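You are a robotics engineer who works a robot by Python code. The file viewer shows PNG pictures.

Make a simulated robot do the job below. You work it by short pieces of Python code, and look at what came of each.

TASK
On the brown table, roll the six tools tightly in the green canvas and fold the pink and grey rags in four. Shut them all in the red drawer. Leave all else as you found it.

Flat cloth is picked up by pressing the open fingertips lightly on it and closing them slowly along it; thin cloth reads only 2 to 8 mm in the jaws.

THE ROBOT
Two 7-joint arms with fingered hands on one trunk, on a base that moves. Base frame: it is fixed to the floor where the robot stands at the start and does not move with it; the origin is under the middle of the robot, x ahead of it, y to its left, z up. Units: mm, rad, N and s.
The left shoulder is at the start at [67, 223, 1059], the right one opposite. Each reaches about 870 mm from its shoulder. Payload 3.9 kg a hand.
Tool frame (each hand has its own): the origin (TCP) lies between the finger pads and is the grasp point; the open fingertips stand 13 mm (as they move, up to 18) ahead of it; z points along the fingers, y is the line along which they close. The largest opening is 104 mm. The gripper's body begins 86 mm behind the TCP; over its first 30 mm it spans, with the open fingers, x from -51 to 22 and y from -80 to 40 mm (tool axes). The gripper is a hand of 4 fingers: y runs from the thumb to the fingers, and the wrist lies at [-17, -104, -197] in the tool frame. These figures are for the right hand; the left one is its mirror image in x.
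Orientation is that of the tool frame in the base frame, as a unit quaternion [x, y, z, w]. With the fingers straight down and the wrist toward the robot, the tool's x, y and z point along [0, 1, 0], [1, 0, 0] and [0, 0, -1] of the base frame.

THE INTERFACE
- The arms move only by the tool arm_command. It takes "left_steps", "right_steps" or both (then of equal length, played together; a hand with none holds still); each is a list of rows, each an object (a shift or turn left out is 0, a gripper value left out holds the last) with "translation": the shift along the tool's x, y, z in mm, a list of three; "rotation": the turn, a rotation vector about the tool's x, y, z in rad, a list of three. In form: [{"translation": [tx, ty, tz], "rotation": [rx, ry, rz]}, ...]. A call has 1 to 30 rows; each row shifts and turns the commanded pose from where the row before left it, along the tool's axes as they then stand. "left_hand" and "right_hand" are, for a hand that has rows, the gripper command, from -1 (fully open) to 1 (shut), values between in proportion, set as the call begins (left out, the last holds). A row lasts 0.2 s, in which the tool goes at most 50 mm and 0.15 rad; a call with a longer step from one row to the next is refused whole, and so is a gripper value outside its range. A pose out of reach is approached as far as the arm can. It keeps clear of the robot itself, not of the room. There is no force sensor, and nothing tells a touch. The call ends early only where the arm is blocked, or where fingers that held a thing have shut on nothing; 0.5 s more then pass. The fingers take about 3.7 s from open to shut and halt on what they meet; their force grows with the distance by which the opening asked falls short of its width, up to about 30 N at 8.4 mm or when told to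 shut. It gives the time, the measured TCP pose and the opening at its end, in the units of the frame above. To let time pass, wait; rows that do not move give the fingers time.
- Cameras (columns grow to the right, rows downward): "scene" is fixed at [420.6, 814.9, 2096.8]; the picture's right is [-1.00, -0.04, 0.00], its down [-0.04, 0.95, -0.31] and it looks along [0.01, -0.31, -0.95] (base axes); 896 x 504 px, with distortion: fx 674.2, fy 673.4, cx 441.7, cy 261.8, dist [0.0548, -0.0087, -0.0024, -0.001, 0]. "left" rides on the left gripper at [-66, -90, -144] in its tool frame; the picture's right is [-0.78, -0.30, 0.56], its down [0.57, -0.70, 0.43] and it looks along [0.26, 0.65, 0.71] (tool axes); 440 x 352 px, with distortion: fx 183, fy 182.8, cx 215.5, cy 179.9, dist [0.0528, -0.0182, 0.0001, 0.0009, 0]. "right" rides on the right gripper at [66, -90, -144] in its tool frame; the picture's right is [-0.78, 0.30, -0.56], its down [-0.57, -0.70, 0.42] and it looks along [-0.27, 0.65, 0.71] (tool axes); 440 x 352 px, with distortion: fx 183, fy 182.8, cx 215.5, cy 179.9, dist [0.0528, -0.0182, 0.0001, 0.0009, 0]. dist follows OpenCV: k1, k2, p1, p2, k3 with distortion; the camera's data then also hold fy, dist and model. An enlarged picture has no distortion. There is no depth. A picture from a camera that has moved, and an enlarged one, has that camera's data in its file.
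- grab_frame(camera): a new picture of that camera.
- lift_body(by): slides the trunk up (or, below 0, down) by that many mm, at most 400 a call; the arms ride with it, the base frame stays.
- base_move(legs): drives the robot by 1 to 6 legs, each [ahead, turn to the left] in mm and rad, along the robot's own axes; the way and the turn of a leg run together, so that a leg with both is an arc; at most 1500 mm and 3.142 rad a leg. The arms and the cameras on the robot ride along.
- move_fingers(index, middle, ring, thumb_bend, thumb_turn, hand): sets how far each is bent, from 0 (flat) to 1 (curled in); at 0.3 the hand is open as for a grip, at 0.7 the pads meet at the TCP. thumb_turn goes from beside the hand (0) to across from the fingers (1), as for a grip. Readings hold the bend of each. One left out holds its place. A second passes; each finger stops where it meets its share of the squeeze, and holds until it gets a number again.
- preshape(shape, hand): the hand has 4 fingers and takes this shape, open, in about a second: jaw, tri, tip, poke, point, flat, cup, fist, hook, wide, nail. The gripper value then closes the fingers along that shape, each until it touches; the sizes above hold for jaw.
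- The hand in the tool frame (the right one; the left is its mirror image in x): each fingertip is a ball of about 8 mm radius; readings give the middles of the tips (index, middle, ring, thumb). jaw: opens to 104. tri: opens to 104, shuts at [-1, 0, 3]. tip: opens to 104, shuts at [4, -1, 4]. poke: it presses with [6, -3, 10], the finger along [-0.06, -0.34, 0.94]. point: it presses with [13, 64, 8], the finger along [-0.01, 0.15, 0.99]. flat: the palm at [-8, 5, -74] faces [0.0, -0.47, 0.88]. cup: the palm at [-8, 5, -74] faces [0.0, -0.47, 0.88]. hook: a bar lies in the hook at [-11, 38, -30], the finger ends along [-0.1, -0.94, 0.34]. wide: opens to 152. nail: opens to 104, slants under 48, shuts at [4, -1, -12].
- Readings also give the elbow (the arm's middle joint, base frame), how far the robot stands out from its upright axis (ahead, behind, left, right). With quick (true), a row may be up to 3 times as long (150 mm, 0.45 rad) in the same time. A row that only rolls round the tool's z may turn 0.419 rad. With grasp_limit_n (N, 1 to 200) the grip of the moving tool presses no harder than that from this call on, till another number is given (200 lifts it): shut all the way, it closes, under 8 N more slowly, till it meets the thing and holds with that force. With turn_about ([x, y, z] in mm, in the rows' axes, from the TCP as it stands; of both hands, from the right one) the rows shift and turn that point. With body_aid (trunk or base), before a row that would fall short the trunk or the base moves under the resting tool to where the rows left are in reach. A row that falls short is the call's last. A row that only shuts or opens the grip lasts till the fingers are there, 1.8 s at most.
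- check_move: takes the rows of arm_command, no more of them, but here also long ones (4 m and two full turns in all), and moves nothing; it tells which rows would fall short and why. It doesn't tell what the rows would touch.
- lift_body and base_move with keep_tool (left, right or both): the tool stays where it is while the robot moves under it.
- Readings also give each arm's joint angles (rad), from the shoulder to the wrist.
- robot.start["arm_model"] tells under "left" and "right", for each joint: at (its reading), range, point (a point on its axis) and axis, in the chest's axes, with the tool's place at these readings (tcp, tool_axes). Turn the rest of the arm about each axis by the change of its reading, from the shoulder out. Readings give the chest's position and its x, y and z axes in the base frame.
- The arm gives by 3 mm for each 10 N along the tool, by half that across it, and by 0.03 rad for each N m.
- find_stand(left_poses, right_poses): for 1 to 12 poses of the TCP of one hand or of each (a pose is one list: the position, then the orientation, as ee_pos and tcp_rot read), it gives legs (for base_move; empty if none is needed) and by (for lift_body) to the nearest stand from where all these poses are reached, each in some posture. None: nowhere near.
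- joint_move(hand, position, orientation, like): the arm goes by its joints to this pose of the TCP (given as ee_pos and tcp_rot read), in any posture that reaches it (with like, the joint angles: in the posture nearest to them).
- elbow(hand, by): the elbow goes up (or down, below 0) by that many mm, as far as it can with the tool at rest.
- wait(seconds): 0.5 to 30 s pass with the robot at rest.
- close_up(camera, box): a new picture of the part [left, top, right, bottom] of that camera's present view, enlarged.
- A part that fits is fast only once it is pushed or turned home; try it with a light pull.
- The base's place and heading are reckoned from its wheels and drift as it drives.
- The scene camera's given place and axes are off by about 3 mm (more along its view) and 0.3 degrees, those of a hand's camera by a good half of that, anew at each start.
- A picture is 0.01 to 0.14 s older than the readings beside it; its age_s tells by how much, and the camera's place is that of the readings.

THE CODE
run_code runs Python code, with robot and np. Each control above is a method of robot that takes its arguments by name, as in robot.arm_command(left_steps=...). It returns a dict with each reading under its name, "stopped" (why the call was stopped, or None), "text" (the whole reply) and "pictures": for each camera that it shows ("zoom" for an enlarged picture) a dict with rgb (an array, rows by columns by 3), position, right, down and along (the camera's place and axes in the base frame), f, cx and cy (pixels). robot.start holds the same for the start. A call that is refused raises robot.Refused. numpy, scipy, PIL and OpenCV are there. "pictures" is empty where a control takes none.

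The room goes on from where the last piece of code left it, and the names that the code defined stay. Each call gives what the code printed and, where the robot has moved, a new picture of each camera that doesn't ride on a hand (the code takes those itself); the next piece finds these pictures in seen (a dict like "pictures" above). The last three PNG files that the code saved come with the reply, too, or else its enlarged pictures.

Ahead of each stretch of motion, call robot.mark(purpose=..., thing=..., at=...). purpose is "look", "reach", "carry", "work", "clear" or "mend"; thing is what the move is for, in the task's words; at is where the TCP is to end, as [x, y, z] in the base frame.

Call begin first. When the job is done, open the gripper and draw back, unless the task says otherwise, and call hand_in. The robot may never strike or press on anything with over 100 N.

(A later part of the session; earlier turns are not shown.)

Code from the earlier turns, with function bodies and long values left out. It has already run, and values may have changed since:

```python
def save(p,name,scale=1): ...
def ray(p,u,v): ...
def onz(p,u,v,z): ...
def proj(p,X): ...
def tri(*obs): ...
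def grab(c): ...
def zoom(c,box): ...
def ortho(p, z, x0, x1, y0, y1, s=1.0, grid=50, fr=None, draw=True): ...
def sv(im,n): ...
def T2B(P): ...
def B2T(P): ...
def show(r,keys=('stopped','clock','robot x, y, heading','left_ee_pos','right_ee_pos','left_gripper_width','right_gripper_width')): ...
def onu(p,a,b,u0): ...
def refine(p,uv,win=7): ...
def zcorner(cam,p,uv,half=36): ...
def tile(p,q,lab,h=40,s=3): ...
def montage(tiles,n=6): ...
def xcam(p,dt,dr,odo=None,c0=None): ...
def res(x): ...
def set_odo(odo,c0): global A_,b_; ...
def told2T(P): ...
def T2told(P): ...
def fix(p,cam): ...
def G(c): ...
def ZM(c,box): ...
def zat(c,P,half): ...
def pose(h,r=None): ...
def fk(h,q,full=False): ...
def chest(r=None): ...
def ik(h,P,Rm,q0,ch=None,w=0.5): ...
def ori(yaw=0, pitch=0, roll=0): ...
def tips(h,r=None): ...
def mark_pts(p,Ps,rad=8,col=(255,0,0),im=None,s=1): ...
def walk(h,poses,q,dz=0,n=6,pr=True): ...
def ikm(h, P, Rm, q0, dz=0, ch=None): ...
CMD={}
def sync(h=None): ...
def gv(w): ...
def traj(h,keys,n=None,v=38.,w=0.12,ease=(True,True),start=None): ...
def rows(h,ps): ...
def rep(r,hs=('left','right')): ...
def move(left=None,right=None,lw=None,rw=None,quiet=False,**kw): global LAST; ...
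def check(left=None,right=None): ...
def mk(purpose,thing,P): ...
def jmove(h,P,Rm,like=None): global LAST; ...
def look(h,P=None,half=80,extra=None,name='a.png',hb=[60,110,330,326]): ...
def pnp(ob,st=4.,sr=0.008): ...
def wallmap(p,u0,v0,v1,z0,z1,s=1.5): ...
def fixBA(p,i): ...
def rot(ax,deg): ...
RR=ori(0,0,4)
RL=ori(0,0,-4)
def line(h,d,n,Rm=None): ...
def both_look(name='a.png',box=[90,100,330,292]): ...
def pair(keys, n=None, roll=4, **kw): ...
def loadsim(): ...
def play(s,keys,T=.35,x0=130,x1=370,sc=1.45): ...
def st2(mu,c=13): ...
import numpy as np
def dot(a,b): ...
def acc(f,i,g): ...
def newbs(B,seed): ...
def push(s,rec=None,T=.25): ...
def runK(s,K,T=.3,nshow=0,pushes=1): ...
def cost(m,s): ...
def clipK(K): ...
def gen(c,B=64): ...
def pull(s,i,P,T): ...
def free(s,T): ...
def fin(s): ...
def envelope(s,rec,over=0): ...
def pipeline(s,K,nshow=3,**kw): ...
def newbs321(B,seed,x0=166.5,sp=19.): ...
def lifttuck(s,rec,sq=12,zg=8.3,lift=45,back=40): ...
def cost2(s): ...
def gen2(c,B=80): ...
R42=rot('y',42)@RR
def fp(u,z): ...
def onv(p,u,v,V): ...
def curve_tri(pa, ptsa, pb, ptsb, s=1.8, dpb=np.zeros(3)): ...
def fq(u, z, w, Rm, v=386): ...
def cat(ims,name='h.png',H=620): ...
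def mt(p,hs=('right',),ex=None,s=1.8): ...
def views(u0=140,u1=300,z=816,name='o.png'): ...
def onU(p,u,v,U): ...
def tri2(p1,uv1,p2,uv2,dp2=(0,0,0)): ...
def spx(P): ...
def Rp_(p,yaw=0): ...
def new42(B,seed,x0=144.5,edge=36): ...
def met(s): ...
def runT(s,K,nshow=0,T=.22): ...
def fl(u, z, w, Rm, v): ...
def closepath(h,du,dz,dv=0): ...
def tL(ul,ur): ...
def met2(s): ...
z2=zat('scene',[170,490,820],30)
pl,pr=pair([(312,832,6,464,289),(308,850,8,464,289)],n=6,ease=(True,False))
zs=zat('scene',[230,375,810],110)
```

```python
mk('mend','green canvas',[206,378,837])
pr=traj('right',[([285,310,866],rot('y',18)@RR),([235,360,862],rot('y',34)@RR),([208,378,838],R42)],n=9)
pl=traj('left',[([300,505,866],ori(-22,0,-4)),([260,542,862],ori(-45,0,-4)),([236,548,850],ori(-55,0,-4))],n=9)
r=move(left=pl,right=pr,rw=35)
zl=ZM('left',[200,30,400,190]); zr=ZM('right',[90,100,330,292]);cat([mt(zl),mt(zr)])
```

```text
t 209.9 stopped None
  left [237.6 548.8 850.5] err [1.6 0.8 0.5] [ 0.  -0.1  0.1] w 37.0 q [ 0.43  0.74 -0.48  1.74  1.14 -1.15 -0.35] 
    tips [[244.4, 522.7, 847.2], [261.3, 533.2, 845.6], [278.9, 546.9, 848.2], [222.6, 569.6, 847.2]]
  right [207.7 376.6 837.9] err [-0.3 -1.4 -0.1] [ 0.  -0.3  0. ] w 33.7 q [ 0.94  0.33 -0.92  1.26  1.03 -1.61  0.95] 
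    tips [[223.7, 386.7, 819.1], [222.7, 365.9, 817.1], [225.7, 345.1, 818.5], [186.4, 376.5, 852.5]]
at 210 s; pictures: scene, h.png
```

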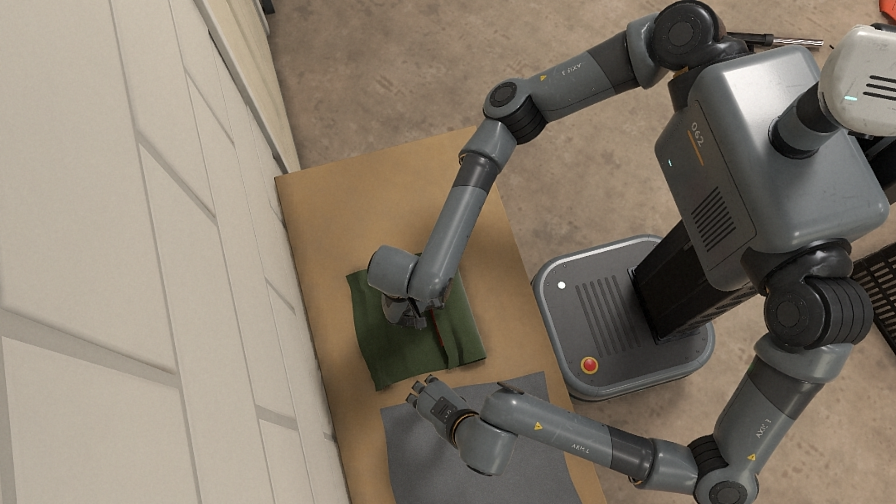

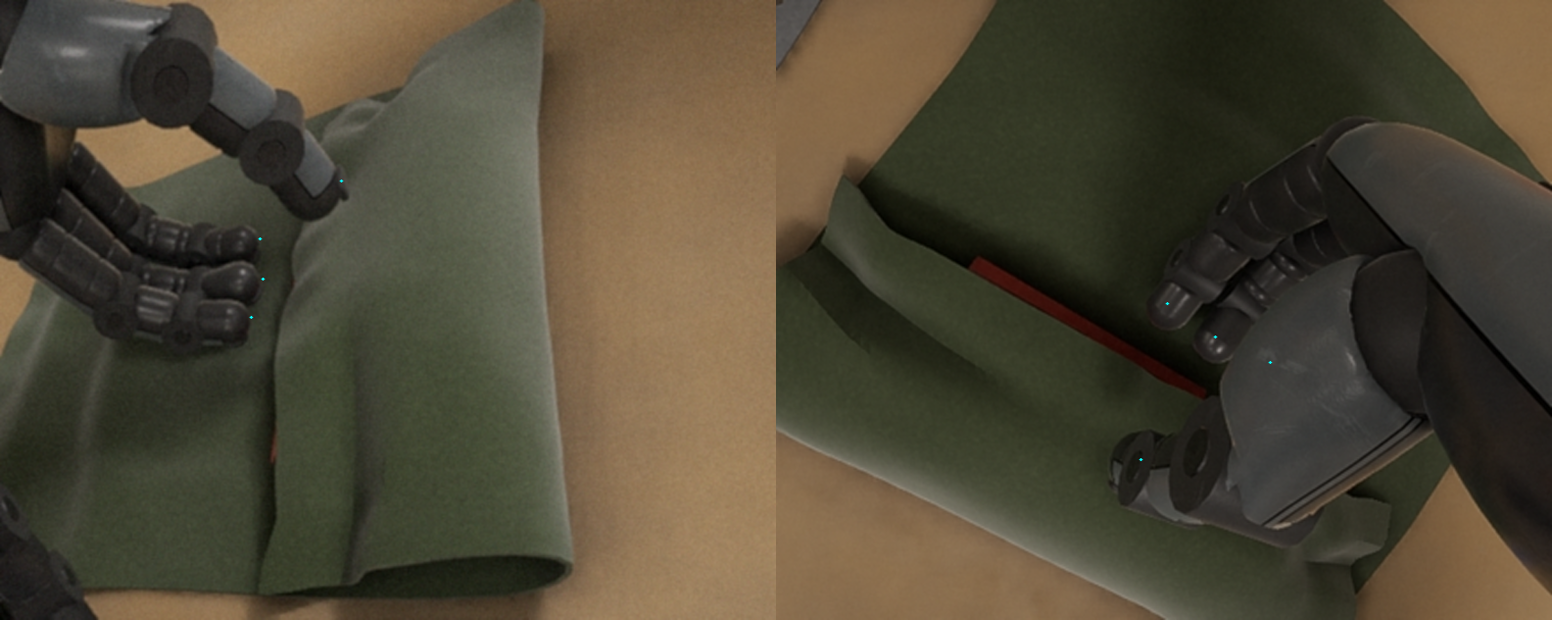

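```python
def fp(u,z): return np.array([u-15.2,378,z+20.6])
pr=traj('right',[(fp(214,818),R42),(fp(208.5,822),R42),(fp(202,828),R42),(fp(191,835),R42)],n=6)
r=move(right=pr)
zl=ZM('left',[200,30,400,190]); zr=ZM('right',[90,100,330,292]);cat([mt(zl),mt(zr)])
```

```text
t 211.5 stopped None
  right [175.  376.  855.5] err [-0.8 -2.  -0.1] [-0.  -0.4 -0.1] w 33.7 q [ 0.88  0.42 -0.92  1.49  1.04 -1.68  1.06] 
    tips [[191.1, 386.0, 836.7], [190.0, 365.2, 834.8], [193.0, 344.4, 836.2], [153.6, 375.8, 870.1]]
at 212 s; pictures: scene, h.png
```

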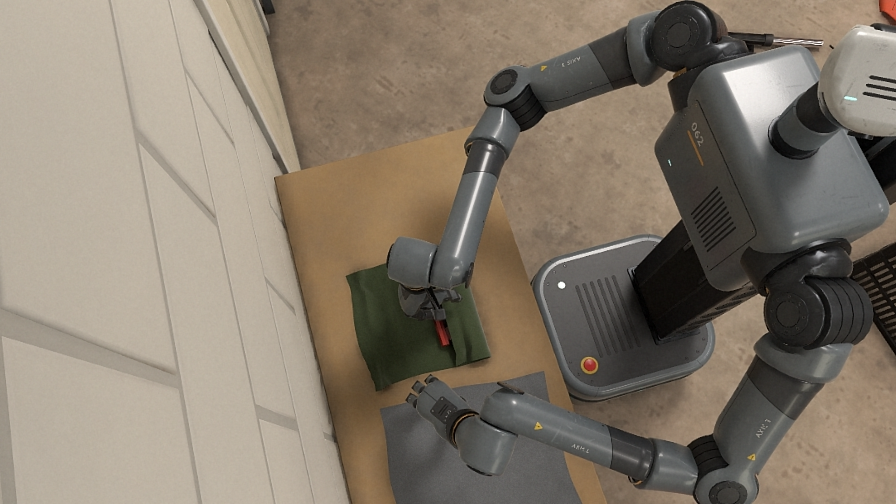

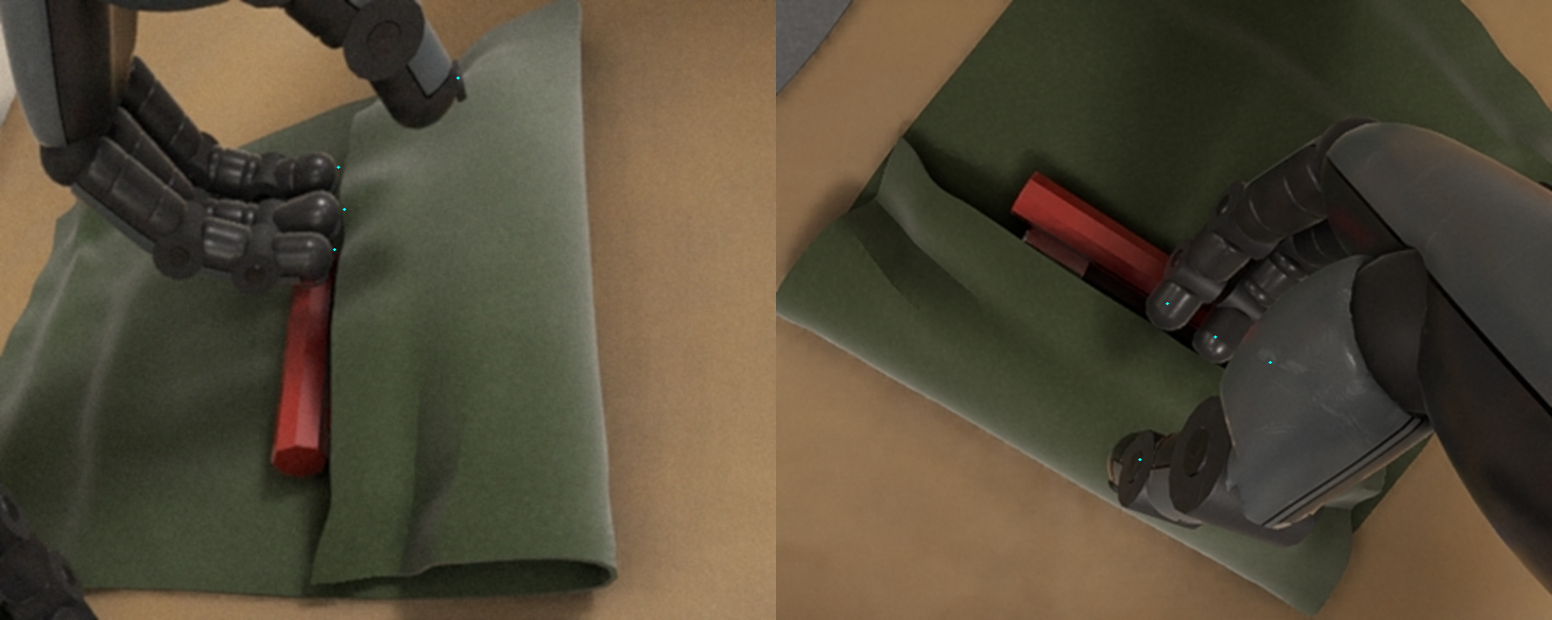

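```python
def fw(u,z,p,w=34,v=378):
    Rm=rot('y',p)@RR;return (fq(u,z,w,Rm,v),Rm)
pr=traj('right',[fw(180,839.5,38),fw(166,841.5,32),fw(148,841.5,24),fw(130,835,16),fw(105,829,8),fw(80,826,2)],v=18,w=.1)
r=move(right=pr)
zl=ZM('left',[200,30,440,222]); zr=ZM('right',[40,60,330,292]);cat([mt(zl),mt(zr)])
```

```text
t 214.1 stopped None
  right [ 54.  375.9 831.9] err [-1.2 -2.1  0.3] [ 0.2 -0.3  0. ] w 33.7 q [ 0.48  0.7  -1.31  2.23  0.01 -1.5   1.53] 
    tips [[78.4, 386.0, 827.8], [78.8, 365.2, 825.5], [80.2, 344.3, 828.5], [28.2, 375.8, 829.4]]
at 214 s; pictures: scene, h.png
```

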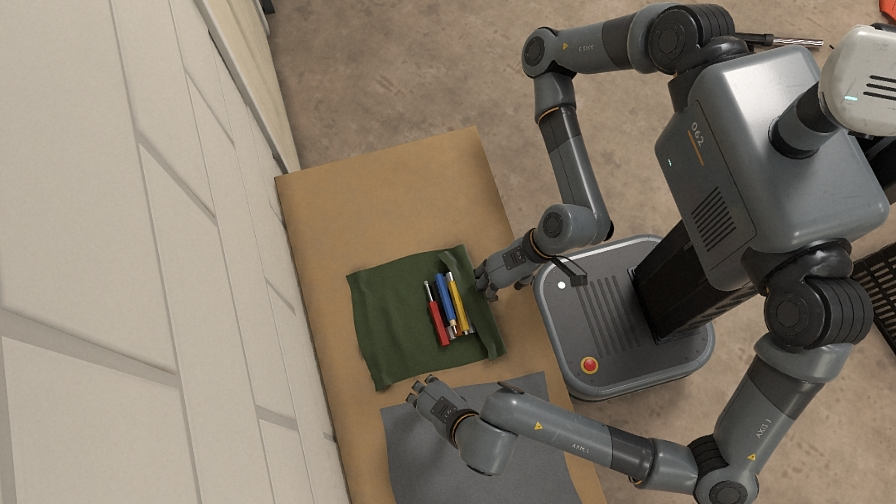

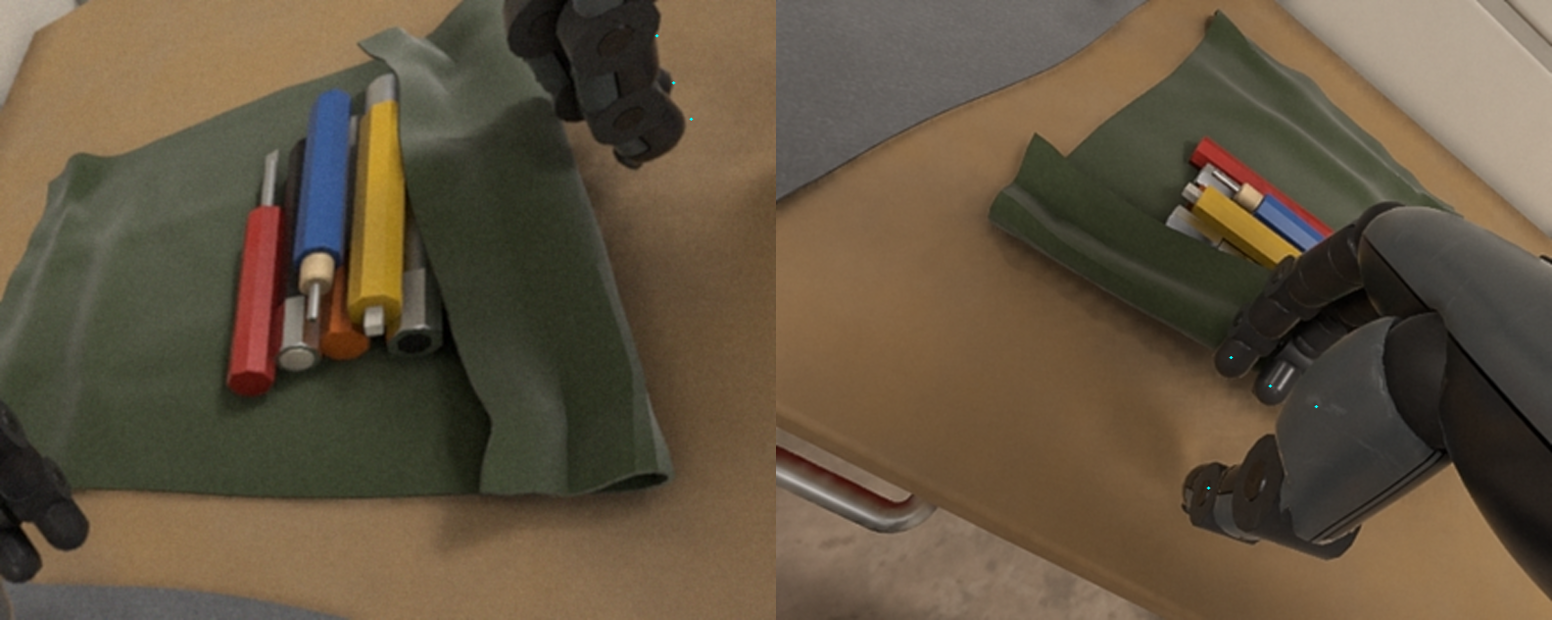

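```python
zs=zat('scene',[170,375,815],85); sv(ortho(zs,816,70,250,240,520,4,grid=10),'o.png')
```

```text
at 214 s; pictures: o.png
```

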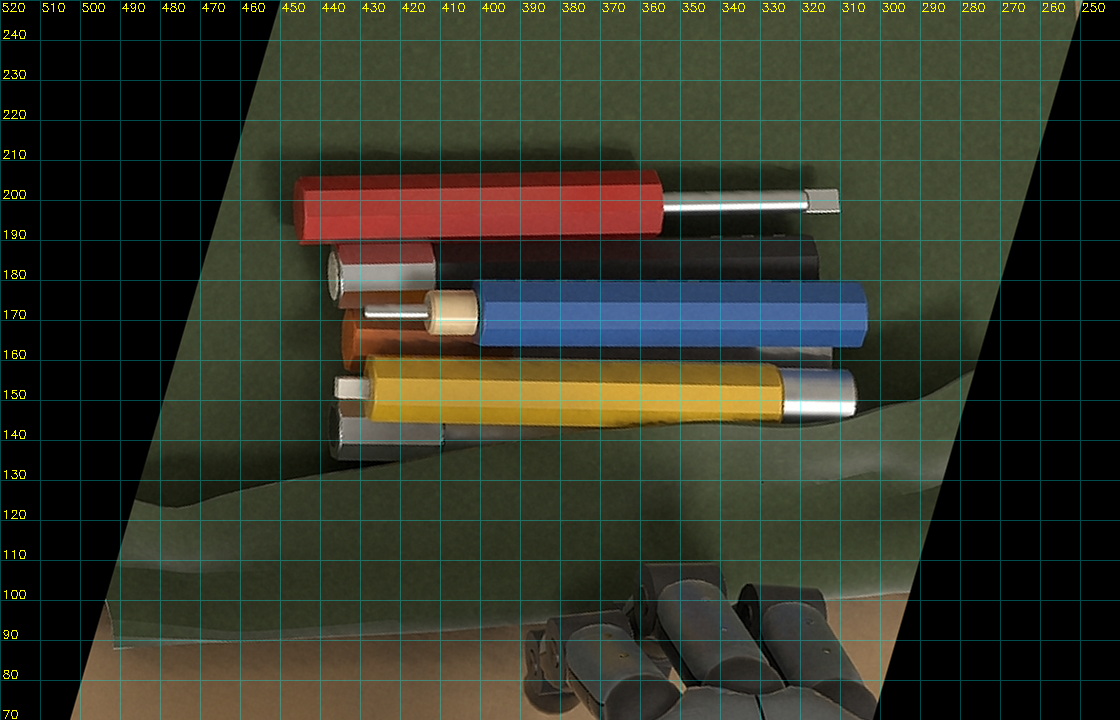

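```python
mk('mend','red tool',[178,402,836])
def fw(u,z,p,w=60,v=402):
    Rm=rot('y',p)@RR;return (fq(u,z,w,Rm,v),Rm)
pr=traj('right',[fw(100,848,5,42,385),fw(150,860,12,55,398),fw(186,850,15),fw(191,834,15),fw(191,823.3,15)],n=10)
p2=traj('right',[fw(197,822.3,15),fw(213,821.5,15)],n=5,start=pr[-1])
r=move(right=pr+p2,rw=60)
zl=ZM('left',[200,30,440,222]); zr=ZM('right',[110,130,310,290]);cat([mt(zl),mt(zr)])
zs=zat('scene',[190,385,815],70); sv(ortho(zs,816,100,270,280,470,4,grid=10),'o.png')
```

```text
t 217.3 stopped None
  right [177.3 400.5 838.2] err [-0.3 -1.5  2.3] [ 0.2 -0.6  0.1] w 60.1 q [ 0.73  0.49 -1.07  1.78  0.52 -1.45  1.26] 
    tips [[213.5, 410.4, 825.6], [211.4, 388.8, 824.8], [213.3, 367.6, 826.3], [139.5, 400.9, 845.6]]
at 217 s; pictures: scene, h.png, o.png
```

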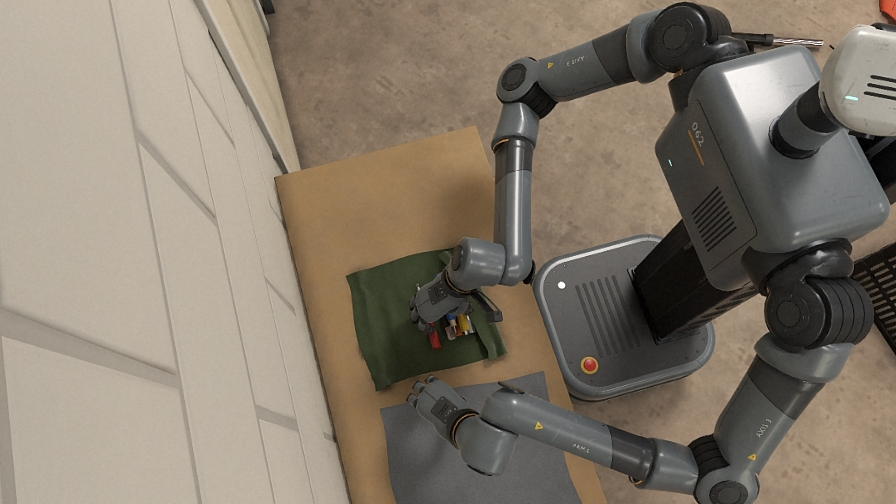

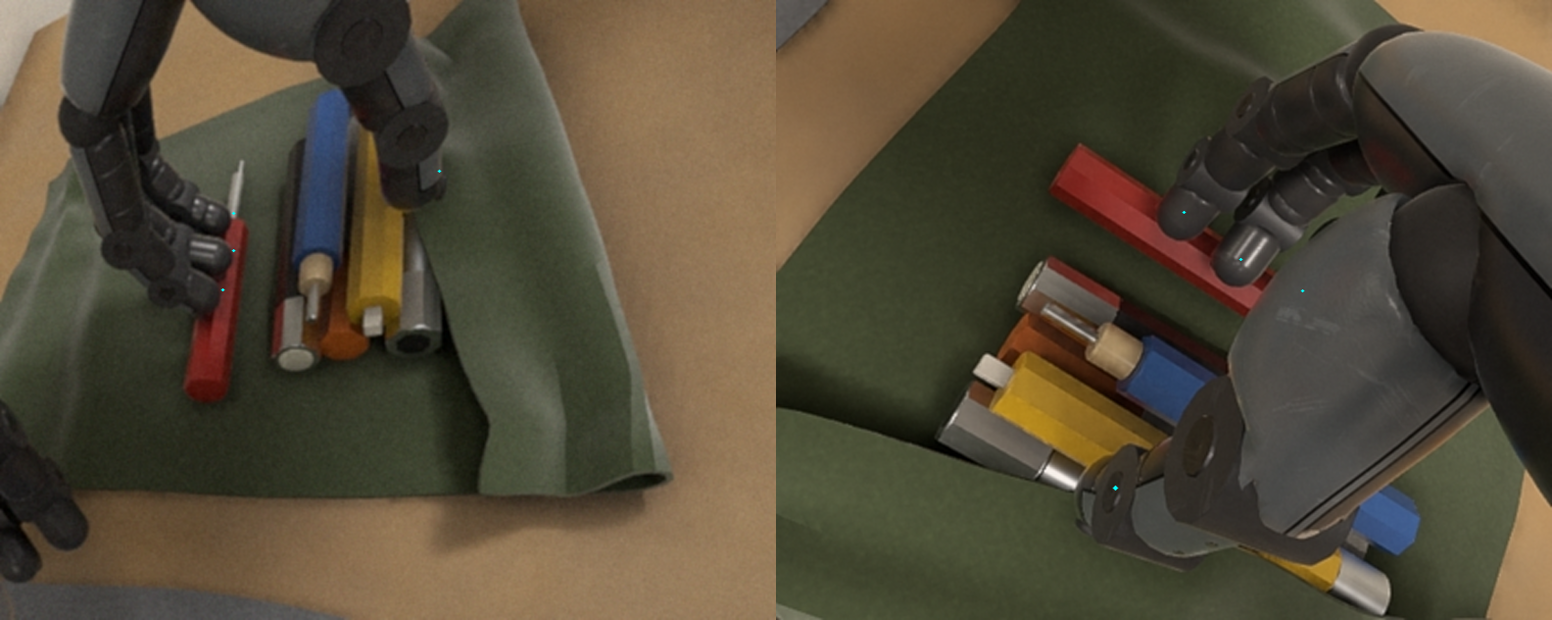

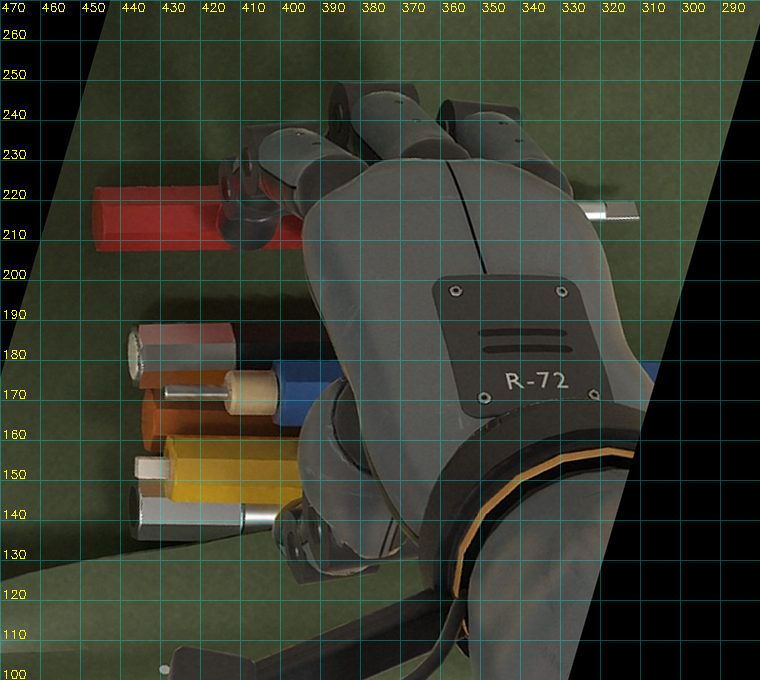

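```python
pr=traj('right',[fw(220,823,15),fw(228,822.5,15)],n=3,ease=(True,False))
pr+=traj('right',[fw(226,831,14,62,398),fw(210,832,10,64,390),fw(199.5,824,6,64,384),fw(198.5,811,2,64,384)],n=7,start=pr[-1])
mk('mend','tools',[162,384,816])
r=move(right=pr,rw=64)
R2_=rot('y',1.5)@ori(2.5,0,3)
pr=traj('right',[([161,384,815.8],R2_)],n=4,ease=(False,False))
r=move(right=pr+[pr[-1]]*2,rw=42,grasp_limit_n=9)
zl=ZM('left',[200,30,440,222]); zr=ZM('right',[110,130,310,290]);cat([mt(zl),mt(zr)])
zs=zat('scene',[190,385,815],70); sv(ortho(zs,816,100,270,280,470,4,grid=10),'o.png')
```

```text
t 219.8 stopped None
  right [157.9 382.7 817.9] err [-0.8 -1.3  0.7] [ 0.2 -0.2  0. ] w 65.7 q [ 0.6   0.59 -1.18  1.92  0.18 -1.34  1.4 ] 
    tips [[198.0, 392.6, 814.0], [197.7, 372.7, 812.0], [197.9, 349.1, 814.6], [116.8, 382.9, 816.0]]
t 221.6 stopped None
  right [161.  382.6 816.3] err [ 0.  -1.4  0.5] [ 0.1 -0.   0. ] w 44.6 q [ 0.61  0.6  -1.19  1.91  0.18 -1.31  1.36] 
    tips [[190.4, 394.1, 812.2], [191.5, 373.1, 811.8], [191.5, 352.6, 812.1], [128.3, 381.6, 814.1]]
at 222 s; pictures: scene, h.png, o.png
```

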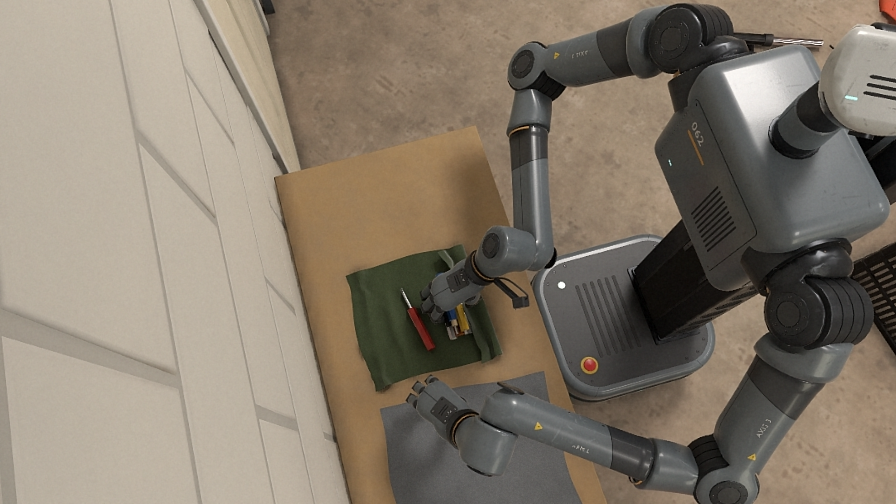

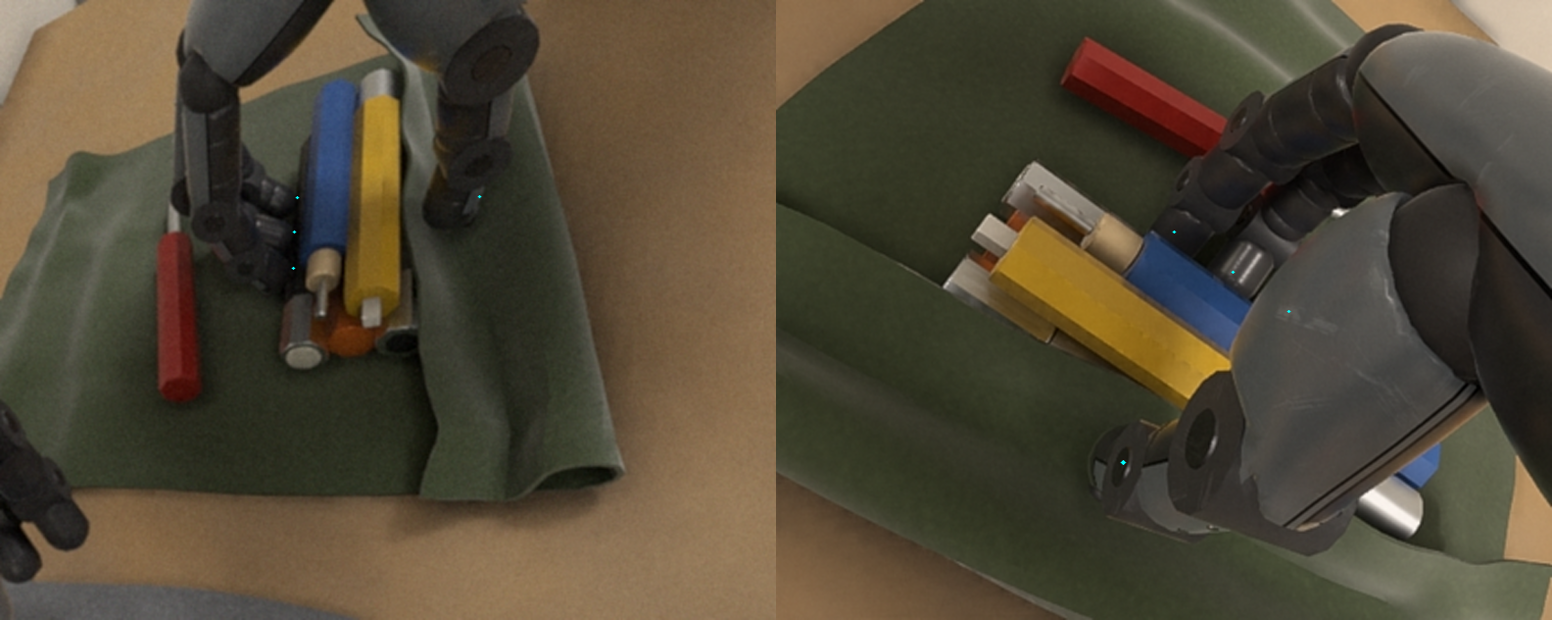

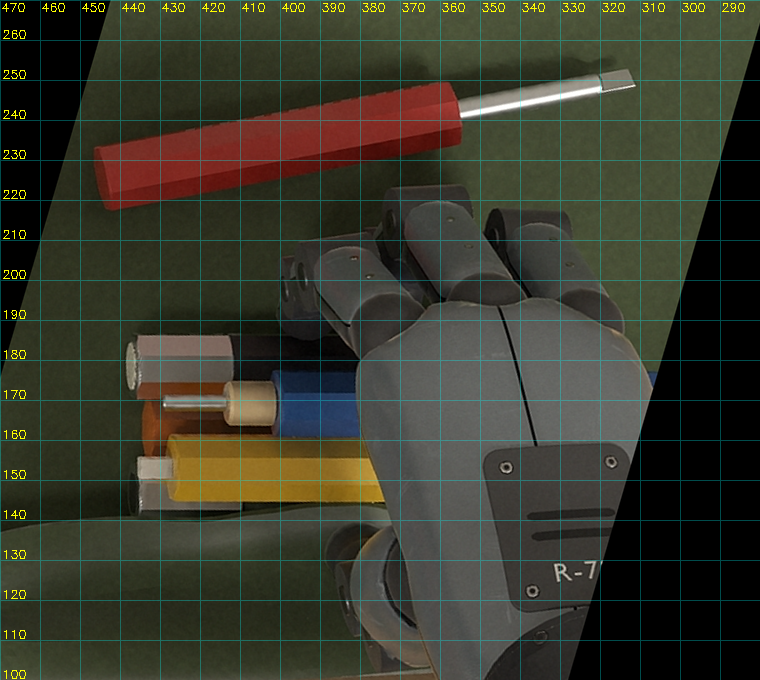

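```python
mk('reach','red tool',[232.5,402,814])
Rb_=ori(9,0,3)
r=move(right=[CMD['right']]*2+traj('right',[([161,384,826],R2_),([163,385,852],ori(2.5,0,3))],n=3,ease=(True,False)),rw=55,grasp_limit_n=18)
r=move(right=traj('right',[([184,390,860],ori(4,0,3)),([222,400,850],ori(8,0,3)),([232.5,402,830],Rb_),([232.5,402,813.8],Rb_)],n=8,ease=(False,True)),rw=28)
r=move(right=[CMD['right']]*3,rw=0,grasp_limit_n=18)
mk('carry','red tool',[162,387,844])
r=move(right=traj('right',[([232,402,832],Rb_),([210,397,858],ori(7,0,3)),([175,390,862],ori(5.5,0,3)),([162.5,387,854],ori(5,0,3))],n=7))
zs=zat('scene',[180,385,815],60); zl=ZM('left',[220,20,380,148]); zr=ZM('right',[110,130,310,290])
sv(ortho(zs,850,110,260,280,460,4,grid=10),'o.png');cat([mt(zl),mt(zr)])
```

```text
t 224.1 stopped None
  right [163.  383.9 851.2] err [-0.  -1.1 -0.8] [ 0.2 -0.2 -0. ] w 55.4 q [ 0.64  0.61 -1.16  1.98  0.2  -1.38  1.36] 
    tips [[197.5, 395.6, 847.8], [198.7, 374.4, 847.3], [200.9, 352.9, 849.8], [125.7, 382.8, 848.3]]
t 226.3 stopped None
  right [232.3 401.2 813.5] err [-0.2 -0.8 -0.3] [ 0.1 -0.2 -0.2] w 29.0 q [ 0.74  0.51 -1.18  1.66  0.29 -1.13  1.21] 
    tips [[253.0, 413.4, 810.1], [254.7, 394.0, 808.9], [258.6, 373.5, 811.5], [208.6, 397.7, 810.8]]
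t 228.0 stopped None
  right [232.3 401.  813.5] err [-0.2 -1.  -0.3] [ 0.1 -0.2 -0.2] w 12.2 q [ 0.74  0.51 -1.18  1.66  0.29 -1.13  1.21] 
    tips [[246.0, 411.4, 810.9], [245.7, 392.4, 809.2], [246.6, 373.3, 812.5], [219.8, 399.2, 811.4]]
t 229.7 stopped None
  right [161.8 386.1 853.7] err [-0.7 -0.9 -0.3] [ 0.  -0.2  0.1] w 11.9 q [ 0.64  0.62 -1.16  2.    0.22 -1.36  1.32] 
    tips [[176.1, 395.6, 851.1], [174.6, 376.4, 851.1], [173.7, 356.7, 852.2], [149.1, 385.1, 851.5]]
at 230 s; pictures: scene, o.png, h.png
```

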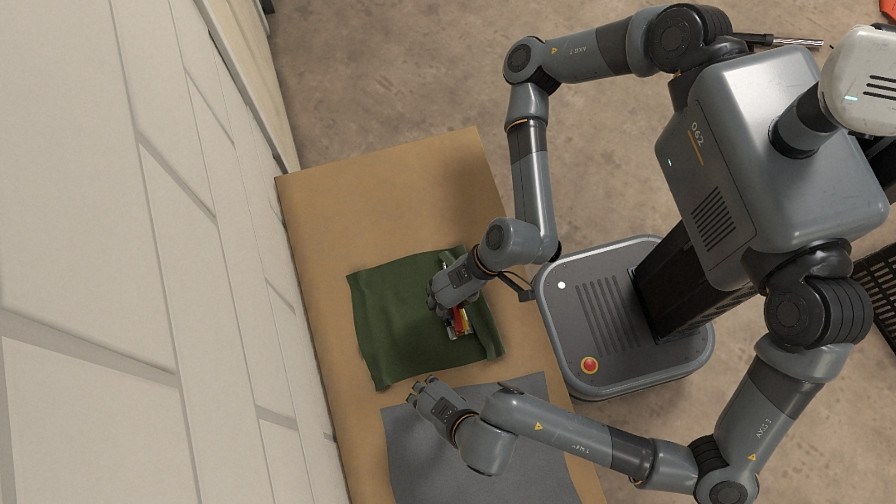

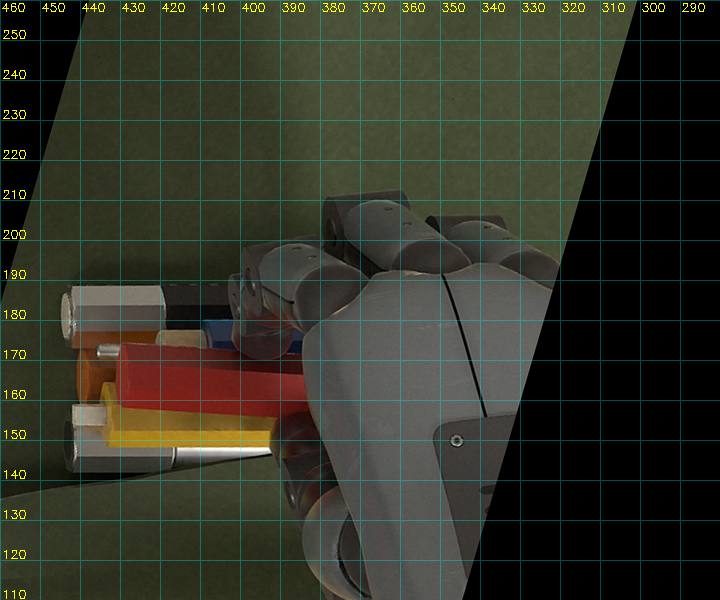

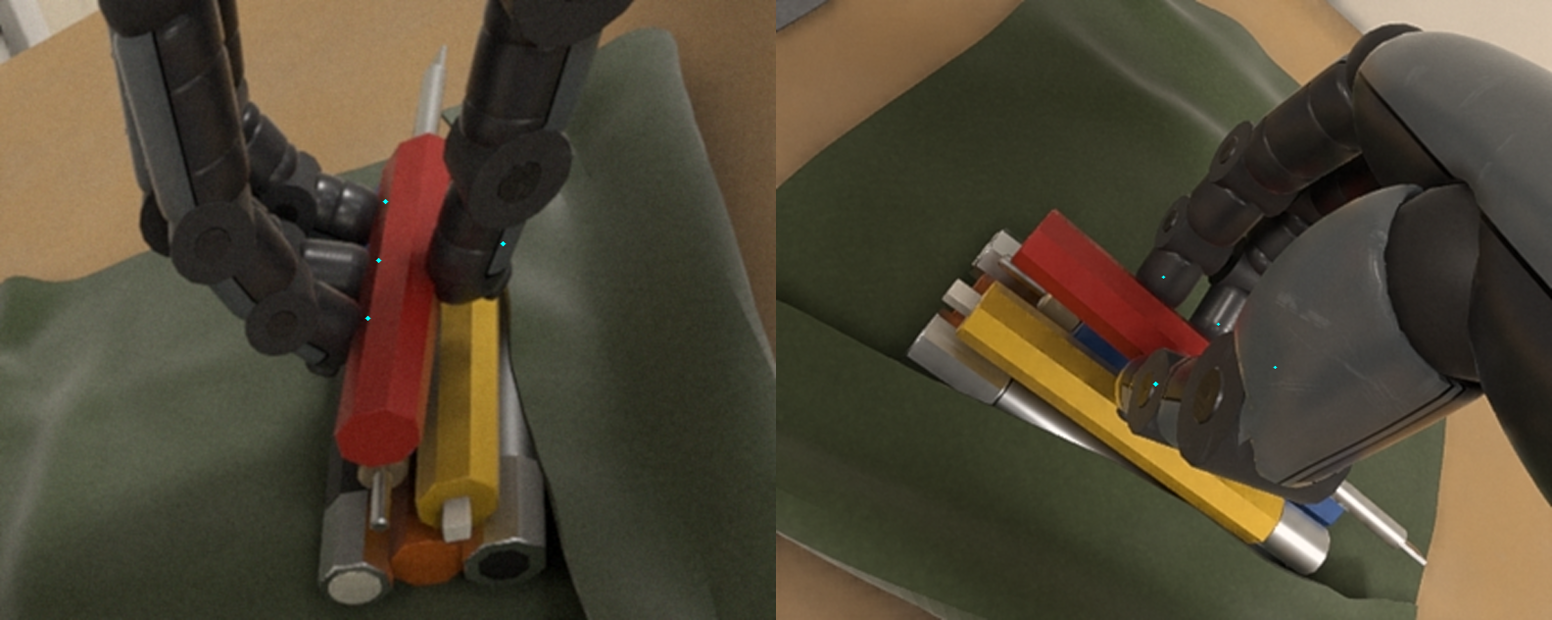

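```python
s=775/440
print(tri2(zs,proj(zs,[166.3,430,850])[0],zl,np.array((378,435))/s,(-6,0,0)), tri2(zr,np.array((1424-776,563))/s,zl,np.array((443,47))/s,(-8,0,0)))
R9=ori(8.8,0,3)
r=move(right=traj('right',[([161,386,843],R9)],n=4))
r=move(right=line('right',[0,0,1],3),rw=21)
zs=zat('scene',[180,385,815],60); zl=ZM('left',[220,20,380,148]); zr=ZM('right',[110,130,310,290])
sv(ortho(zs,826,110,260,280,460,4,grid=10),'o.png');cat([mt(zl),mt(zr)])
```

```text
(array([166.419, 429.504, 847.446]), [0.4, 0.4]) (array([154.383, 292.616, 848.377]), [0.0, 0.0])
t 230.8 stopped None
  right [160.4 385.4 843.1] err [-0.6 -0.6  0.1] [-0.  -0.2 -0.2] w 11.9 q [ 0.63  0.64 -1.17  1.99  0.22 -1.29  1.27] 
    tips [[174.2, 395.7, 840.5], [173.9, 376.5, 840.5], [174.2, 356.8, 841.7], [147.9, 383.6, 840.9]]
t 232.6 stopped None
  right [160.4 385.2 843.8] err [-0.6 -0.8 -0.2] [-0.  -0.2 -0.2] w 20.8 q [ 0.63  0.64 -1.17  1.99  0.22 -1.29  1.27] 
    tips [[177.0, 396.2, 840.3], [180.3, 377.0, 838.7], [183.8, 357.7, 841.8], [141.4, 381.9, 840.9]]
at 233 s; pictures: scene, o.png, h.png
```

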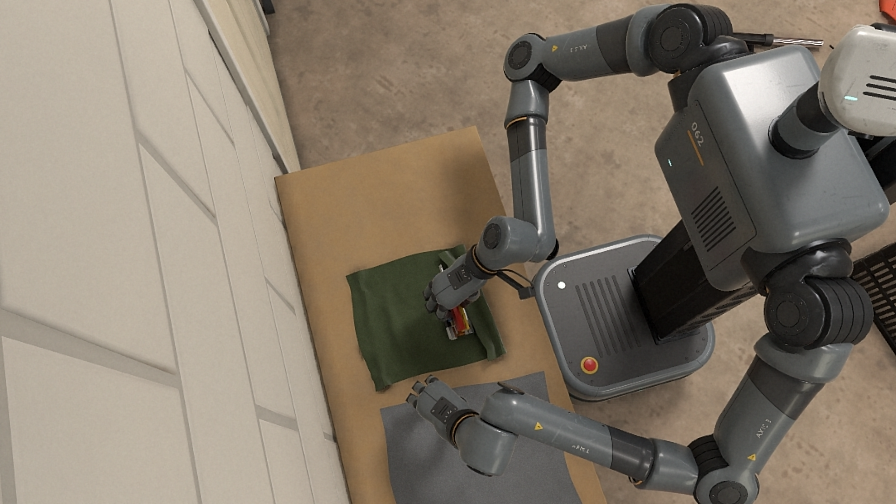

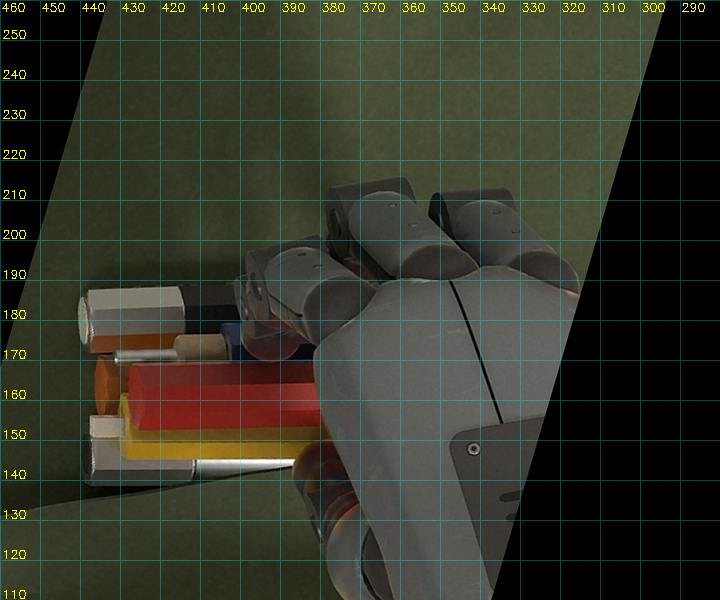

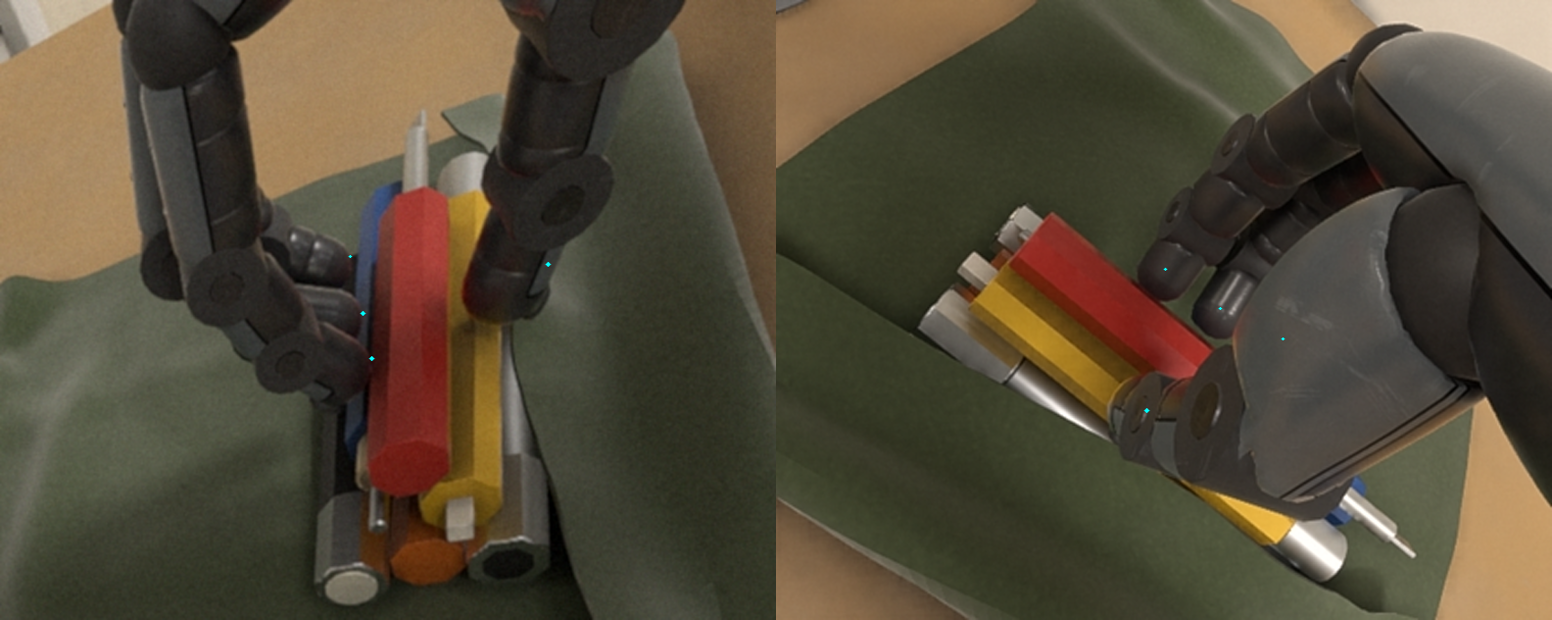

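```python
zs1=zat('scene',[130,480,820],32); zl1=ZM('left',[290,100,420,204])
zs2=zat('scene',[140,275,820],32); zl2=ZM('left',[290,20,380,92]); zr2=ZM('right',[220,220,340,316])
cat([zs1['rgb'],zl1['rgb']],'o.png',H=506); cat([zs2['rgb'],zl2['rgb'],zr2['rgb']],'h.png',H=400)
zs=zat('scene',[130,375,815],95); sv(ortho(zs,822,70,200,240,520,4,grid=10),'o2.png')
```

```text
at 233 s; pictures: o.png, h.png, o2.png
```

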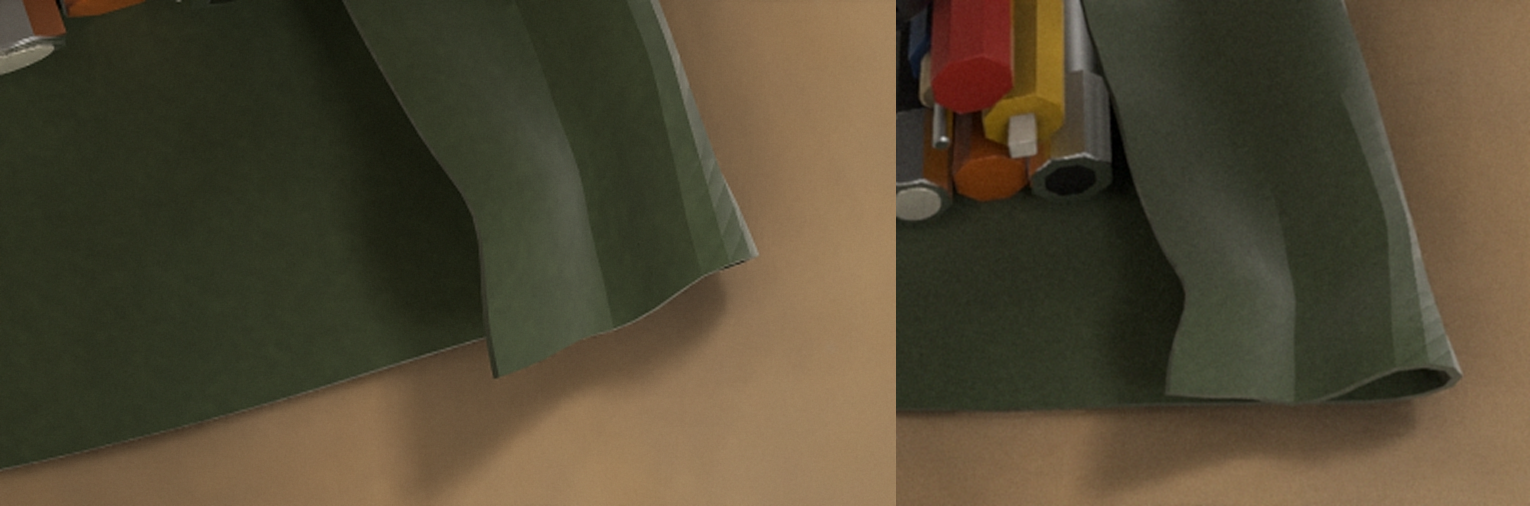

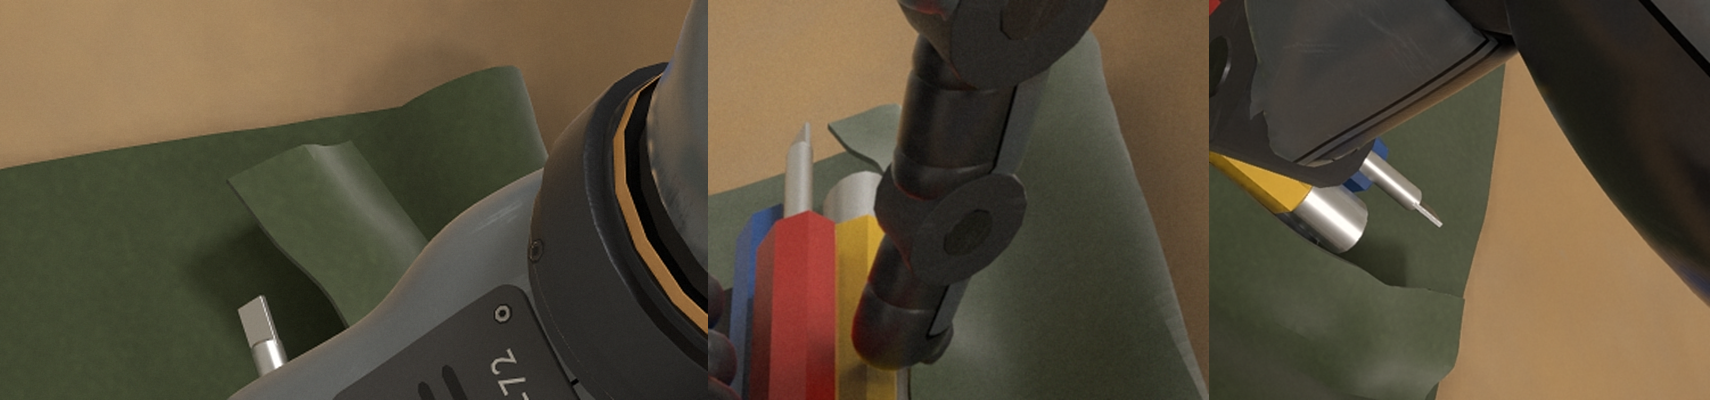

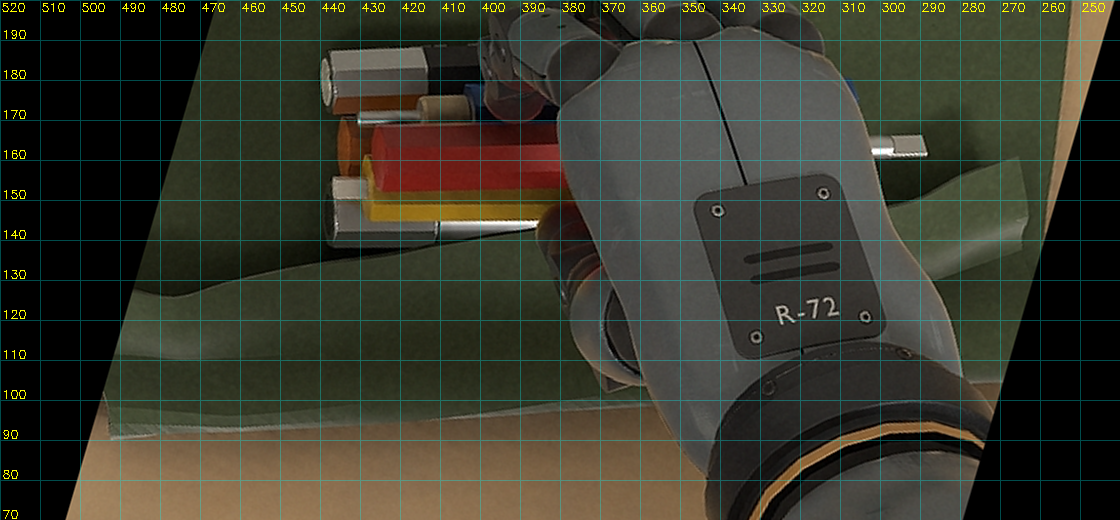

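```python
s=506/352
for nm,a_,b_ in [('Lcorner',(494,378),(1168,394)),('Lkink',(474,212),(1185,290)),('Lcrease',(613,329),(1295,402)),('Lapex',(758,256),(1461,375))]:
    print(nm,tri2(zs1,a_,zl1,((b_[0]-896)/s,b_[1]/s),(-6,0,0)))
s1=400/506;s2=400/352
print('Rcorner',tri2(zs2,(228/s1,181/s1),zl2,((828-708)/s2,124/s2),(-6,0,0)),tri2(zs2,(228/s1,181/s1),zr2,((1466-1208)/s2,299/s2),(2.5,0,0)))
print('Rtip',tri2(zs2,(250/s1,300/s1),zl2,((807-708)/s2,125/s2),(-6,0,0)),tri2(zs2,(250/s1,300/s1),zr2,((1440-1208)/s2,224/s2),(2.5,0,0)))
print('Rkink',tri2(zs2,(322/s1,292/s1),zr2,((1385-1208)/s2,284/s2),(2.5,0,0)))
```

```text
Lcorner (array([129.272, 497.583, 816.399]), [0.5, 0.5])
Lkink (array([125.307, 475.198, 816.793]), [0.7, 0.7])
Lcrease (array([109.86 , 493.923, 804.164]), [0.2, 0.2])
Lapex (array([ 87.545, 490.069, 805.303]), [0.0, 0.0])
Rcorner (array([160.851, 264.   , 816.27 ]), [0.4, 0.4]) (array([160.741, 264.821, 818.912]), [0.1, 0.1])
Rtip (array([163.934, 291.707, 833.174]), [0.5, 0.5]) (array([164.367, 291.848, 833.976]), [0.3, 0.3])
Rkink (array([150.41 , 289.392, 816.748]), [0.4, 0.4])
at 233 s; pictures: none, as the robot has not moved
```

```python
def fpose(h,u,z,w,p,v,yaw=0):
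    # true centre of the middle fingertip at (u,z)
    if h=='right':
        Rm=rot('z',yaw)@rot('y',p)@RR;d=Rm@np.array([-11,w/2+8,4.]);return (np.array([u-1.7-d[0],v,z-d[2]]),Rm)
    Rm=rot('z',yaw)@rot('y',p)@RL;d=Rm@np.array([11,w/2+8,4.]);return (np.array([u+5-d[0],v,z-3-d[2]]),Rm)
mk('reach','green canvas',fpose('right',169,813,22,15,269)[0])
pr=traj('right',[([160.5,386,858],R9),([158,360,874],ori(5,0,3)),fpose('right',174,868,22,10,280),fpose('right',171,845,22,15,268),fpose('right',170,818,22,15,268)],n=12)
pl=[CMD['left']]*2+traj('left',[([185,535,866],ori(-30,0,-4)),fpose('left',146,850,22,12,480,-6),fpose('left',142,818,22,15,471)],n=10)
r=move(left=pl,right=pr,lw=22,rw=22)
b,a=both_look('h.png',[110,130,310,290])
zs=zat('scene',[150,375,815],95); sv(ortho(zs,822,70,220,240,520,4,grid=10),'o.png')
```

```text
Traceback (most recent call last):
  File "code137", line 6, in <module>
    mk('reach','green canvas',fpose('right',169,813,22,15,269)[0])
    ~~^^^^^^^^^^^^^^^^^^^^^^^^^^^^^^^^^^^^^^^^^^^^^^^^^^^^^^^^^^^^
  File "code17", line 56, in mk
    def mk(purpose,thing,P): robot.mark(purpose=purpose,thing=thing,at=[round(float(a),1) for a in T2told(P)])
                                                                                                   ~~~~~~^^^
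  File "code13", line 14, in T2told
    def T2told(P): return (np.asarray(P,float)-b_)@A_
                           ~~~~~~~~~~~~~~~~~~~^~~
ValueError: operands could not be broadcast together with shapes (3,) (2,)
at 233 s; pictures: none, as the robot has not moved
```

```python
raw=grab('left')
b_=zl1['position']-A_@np.array(raw['position'])
print(b_,A_,pose('right')[0],pose('left')[0])
B_SAVE=(A_.copy(),b_.copy())
```

```text
[-370.185   34.199    0.   ] [[ 0.942  0.336  0.   ]
 [-0.336  0.942  0.   ]
 [ 0.     0.     1.   ]] [160.377 385.239 843.8  ] [237.304 549.23  850.3  ]
at 233 s; pictures: none, as the robot has not moved
```

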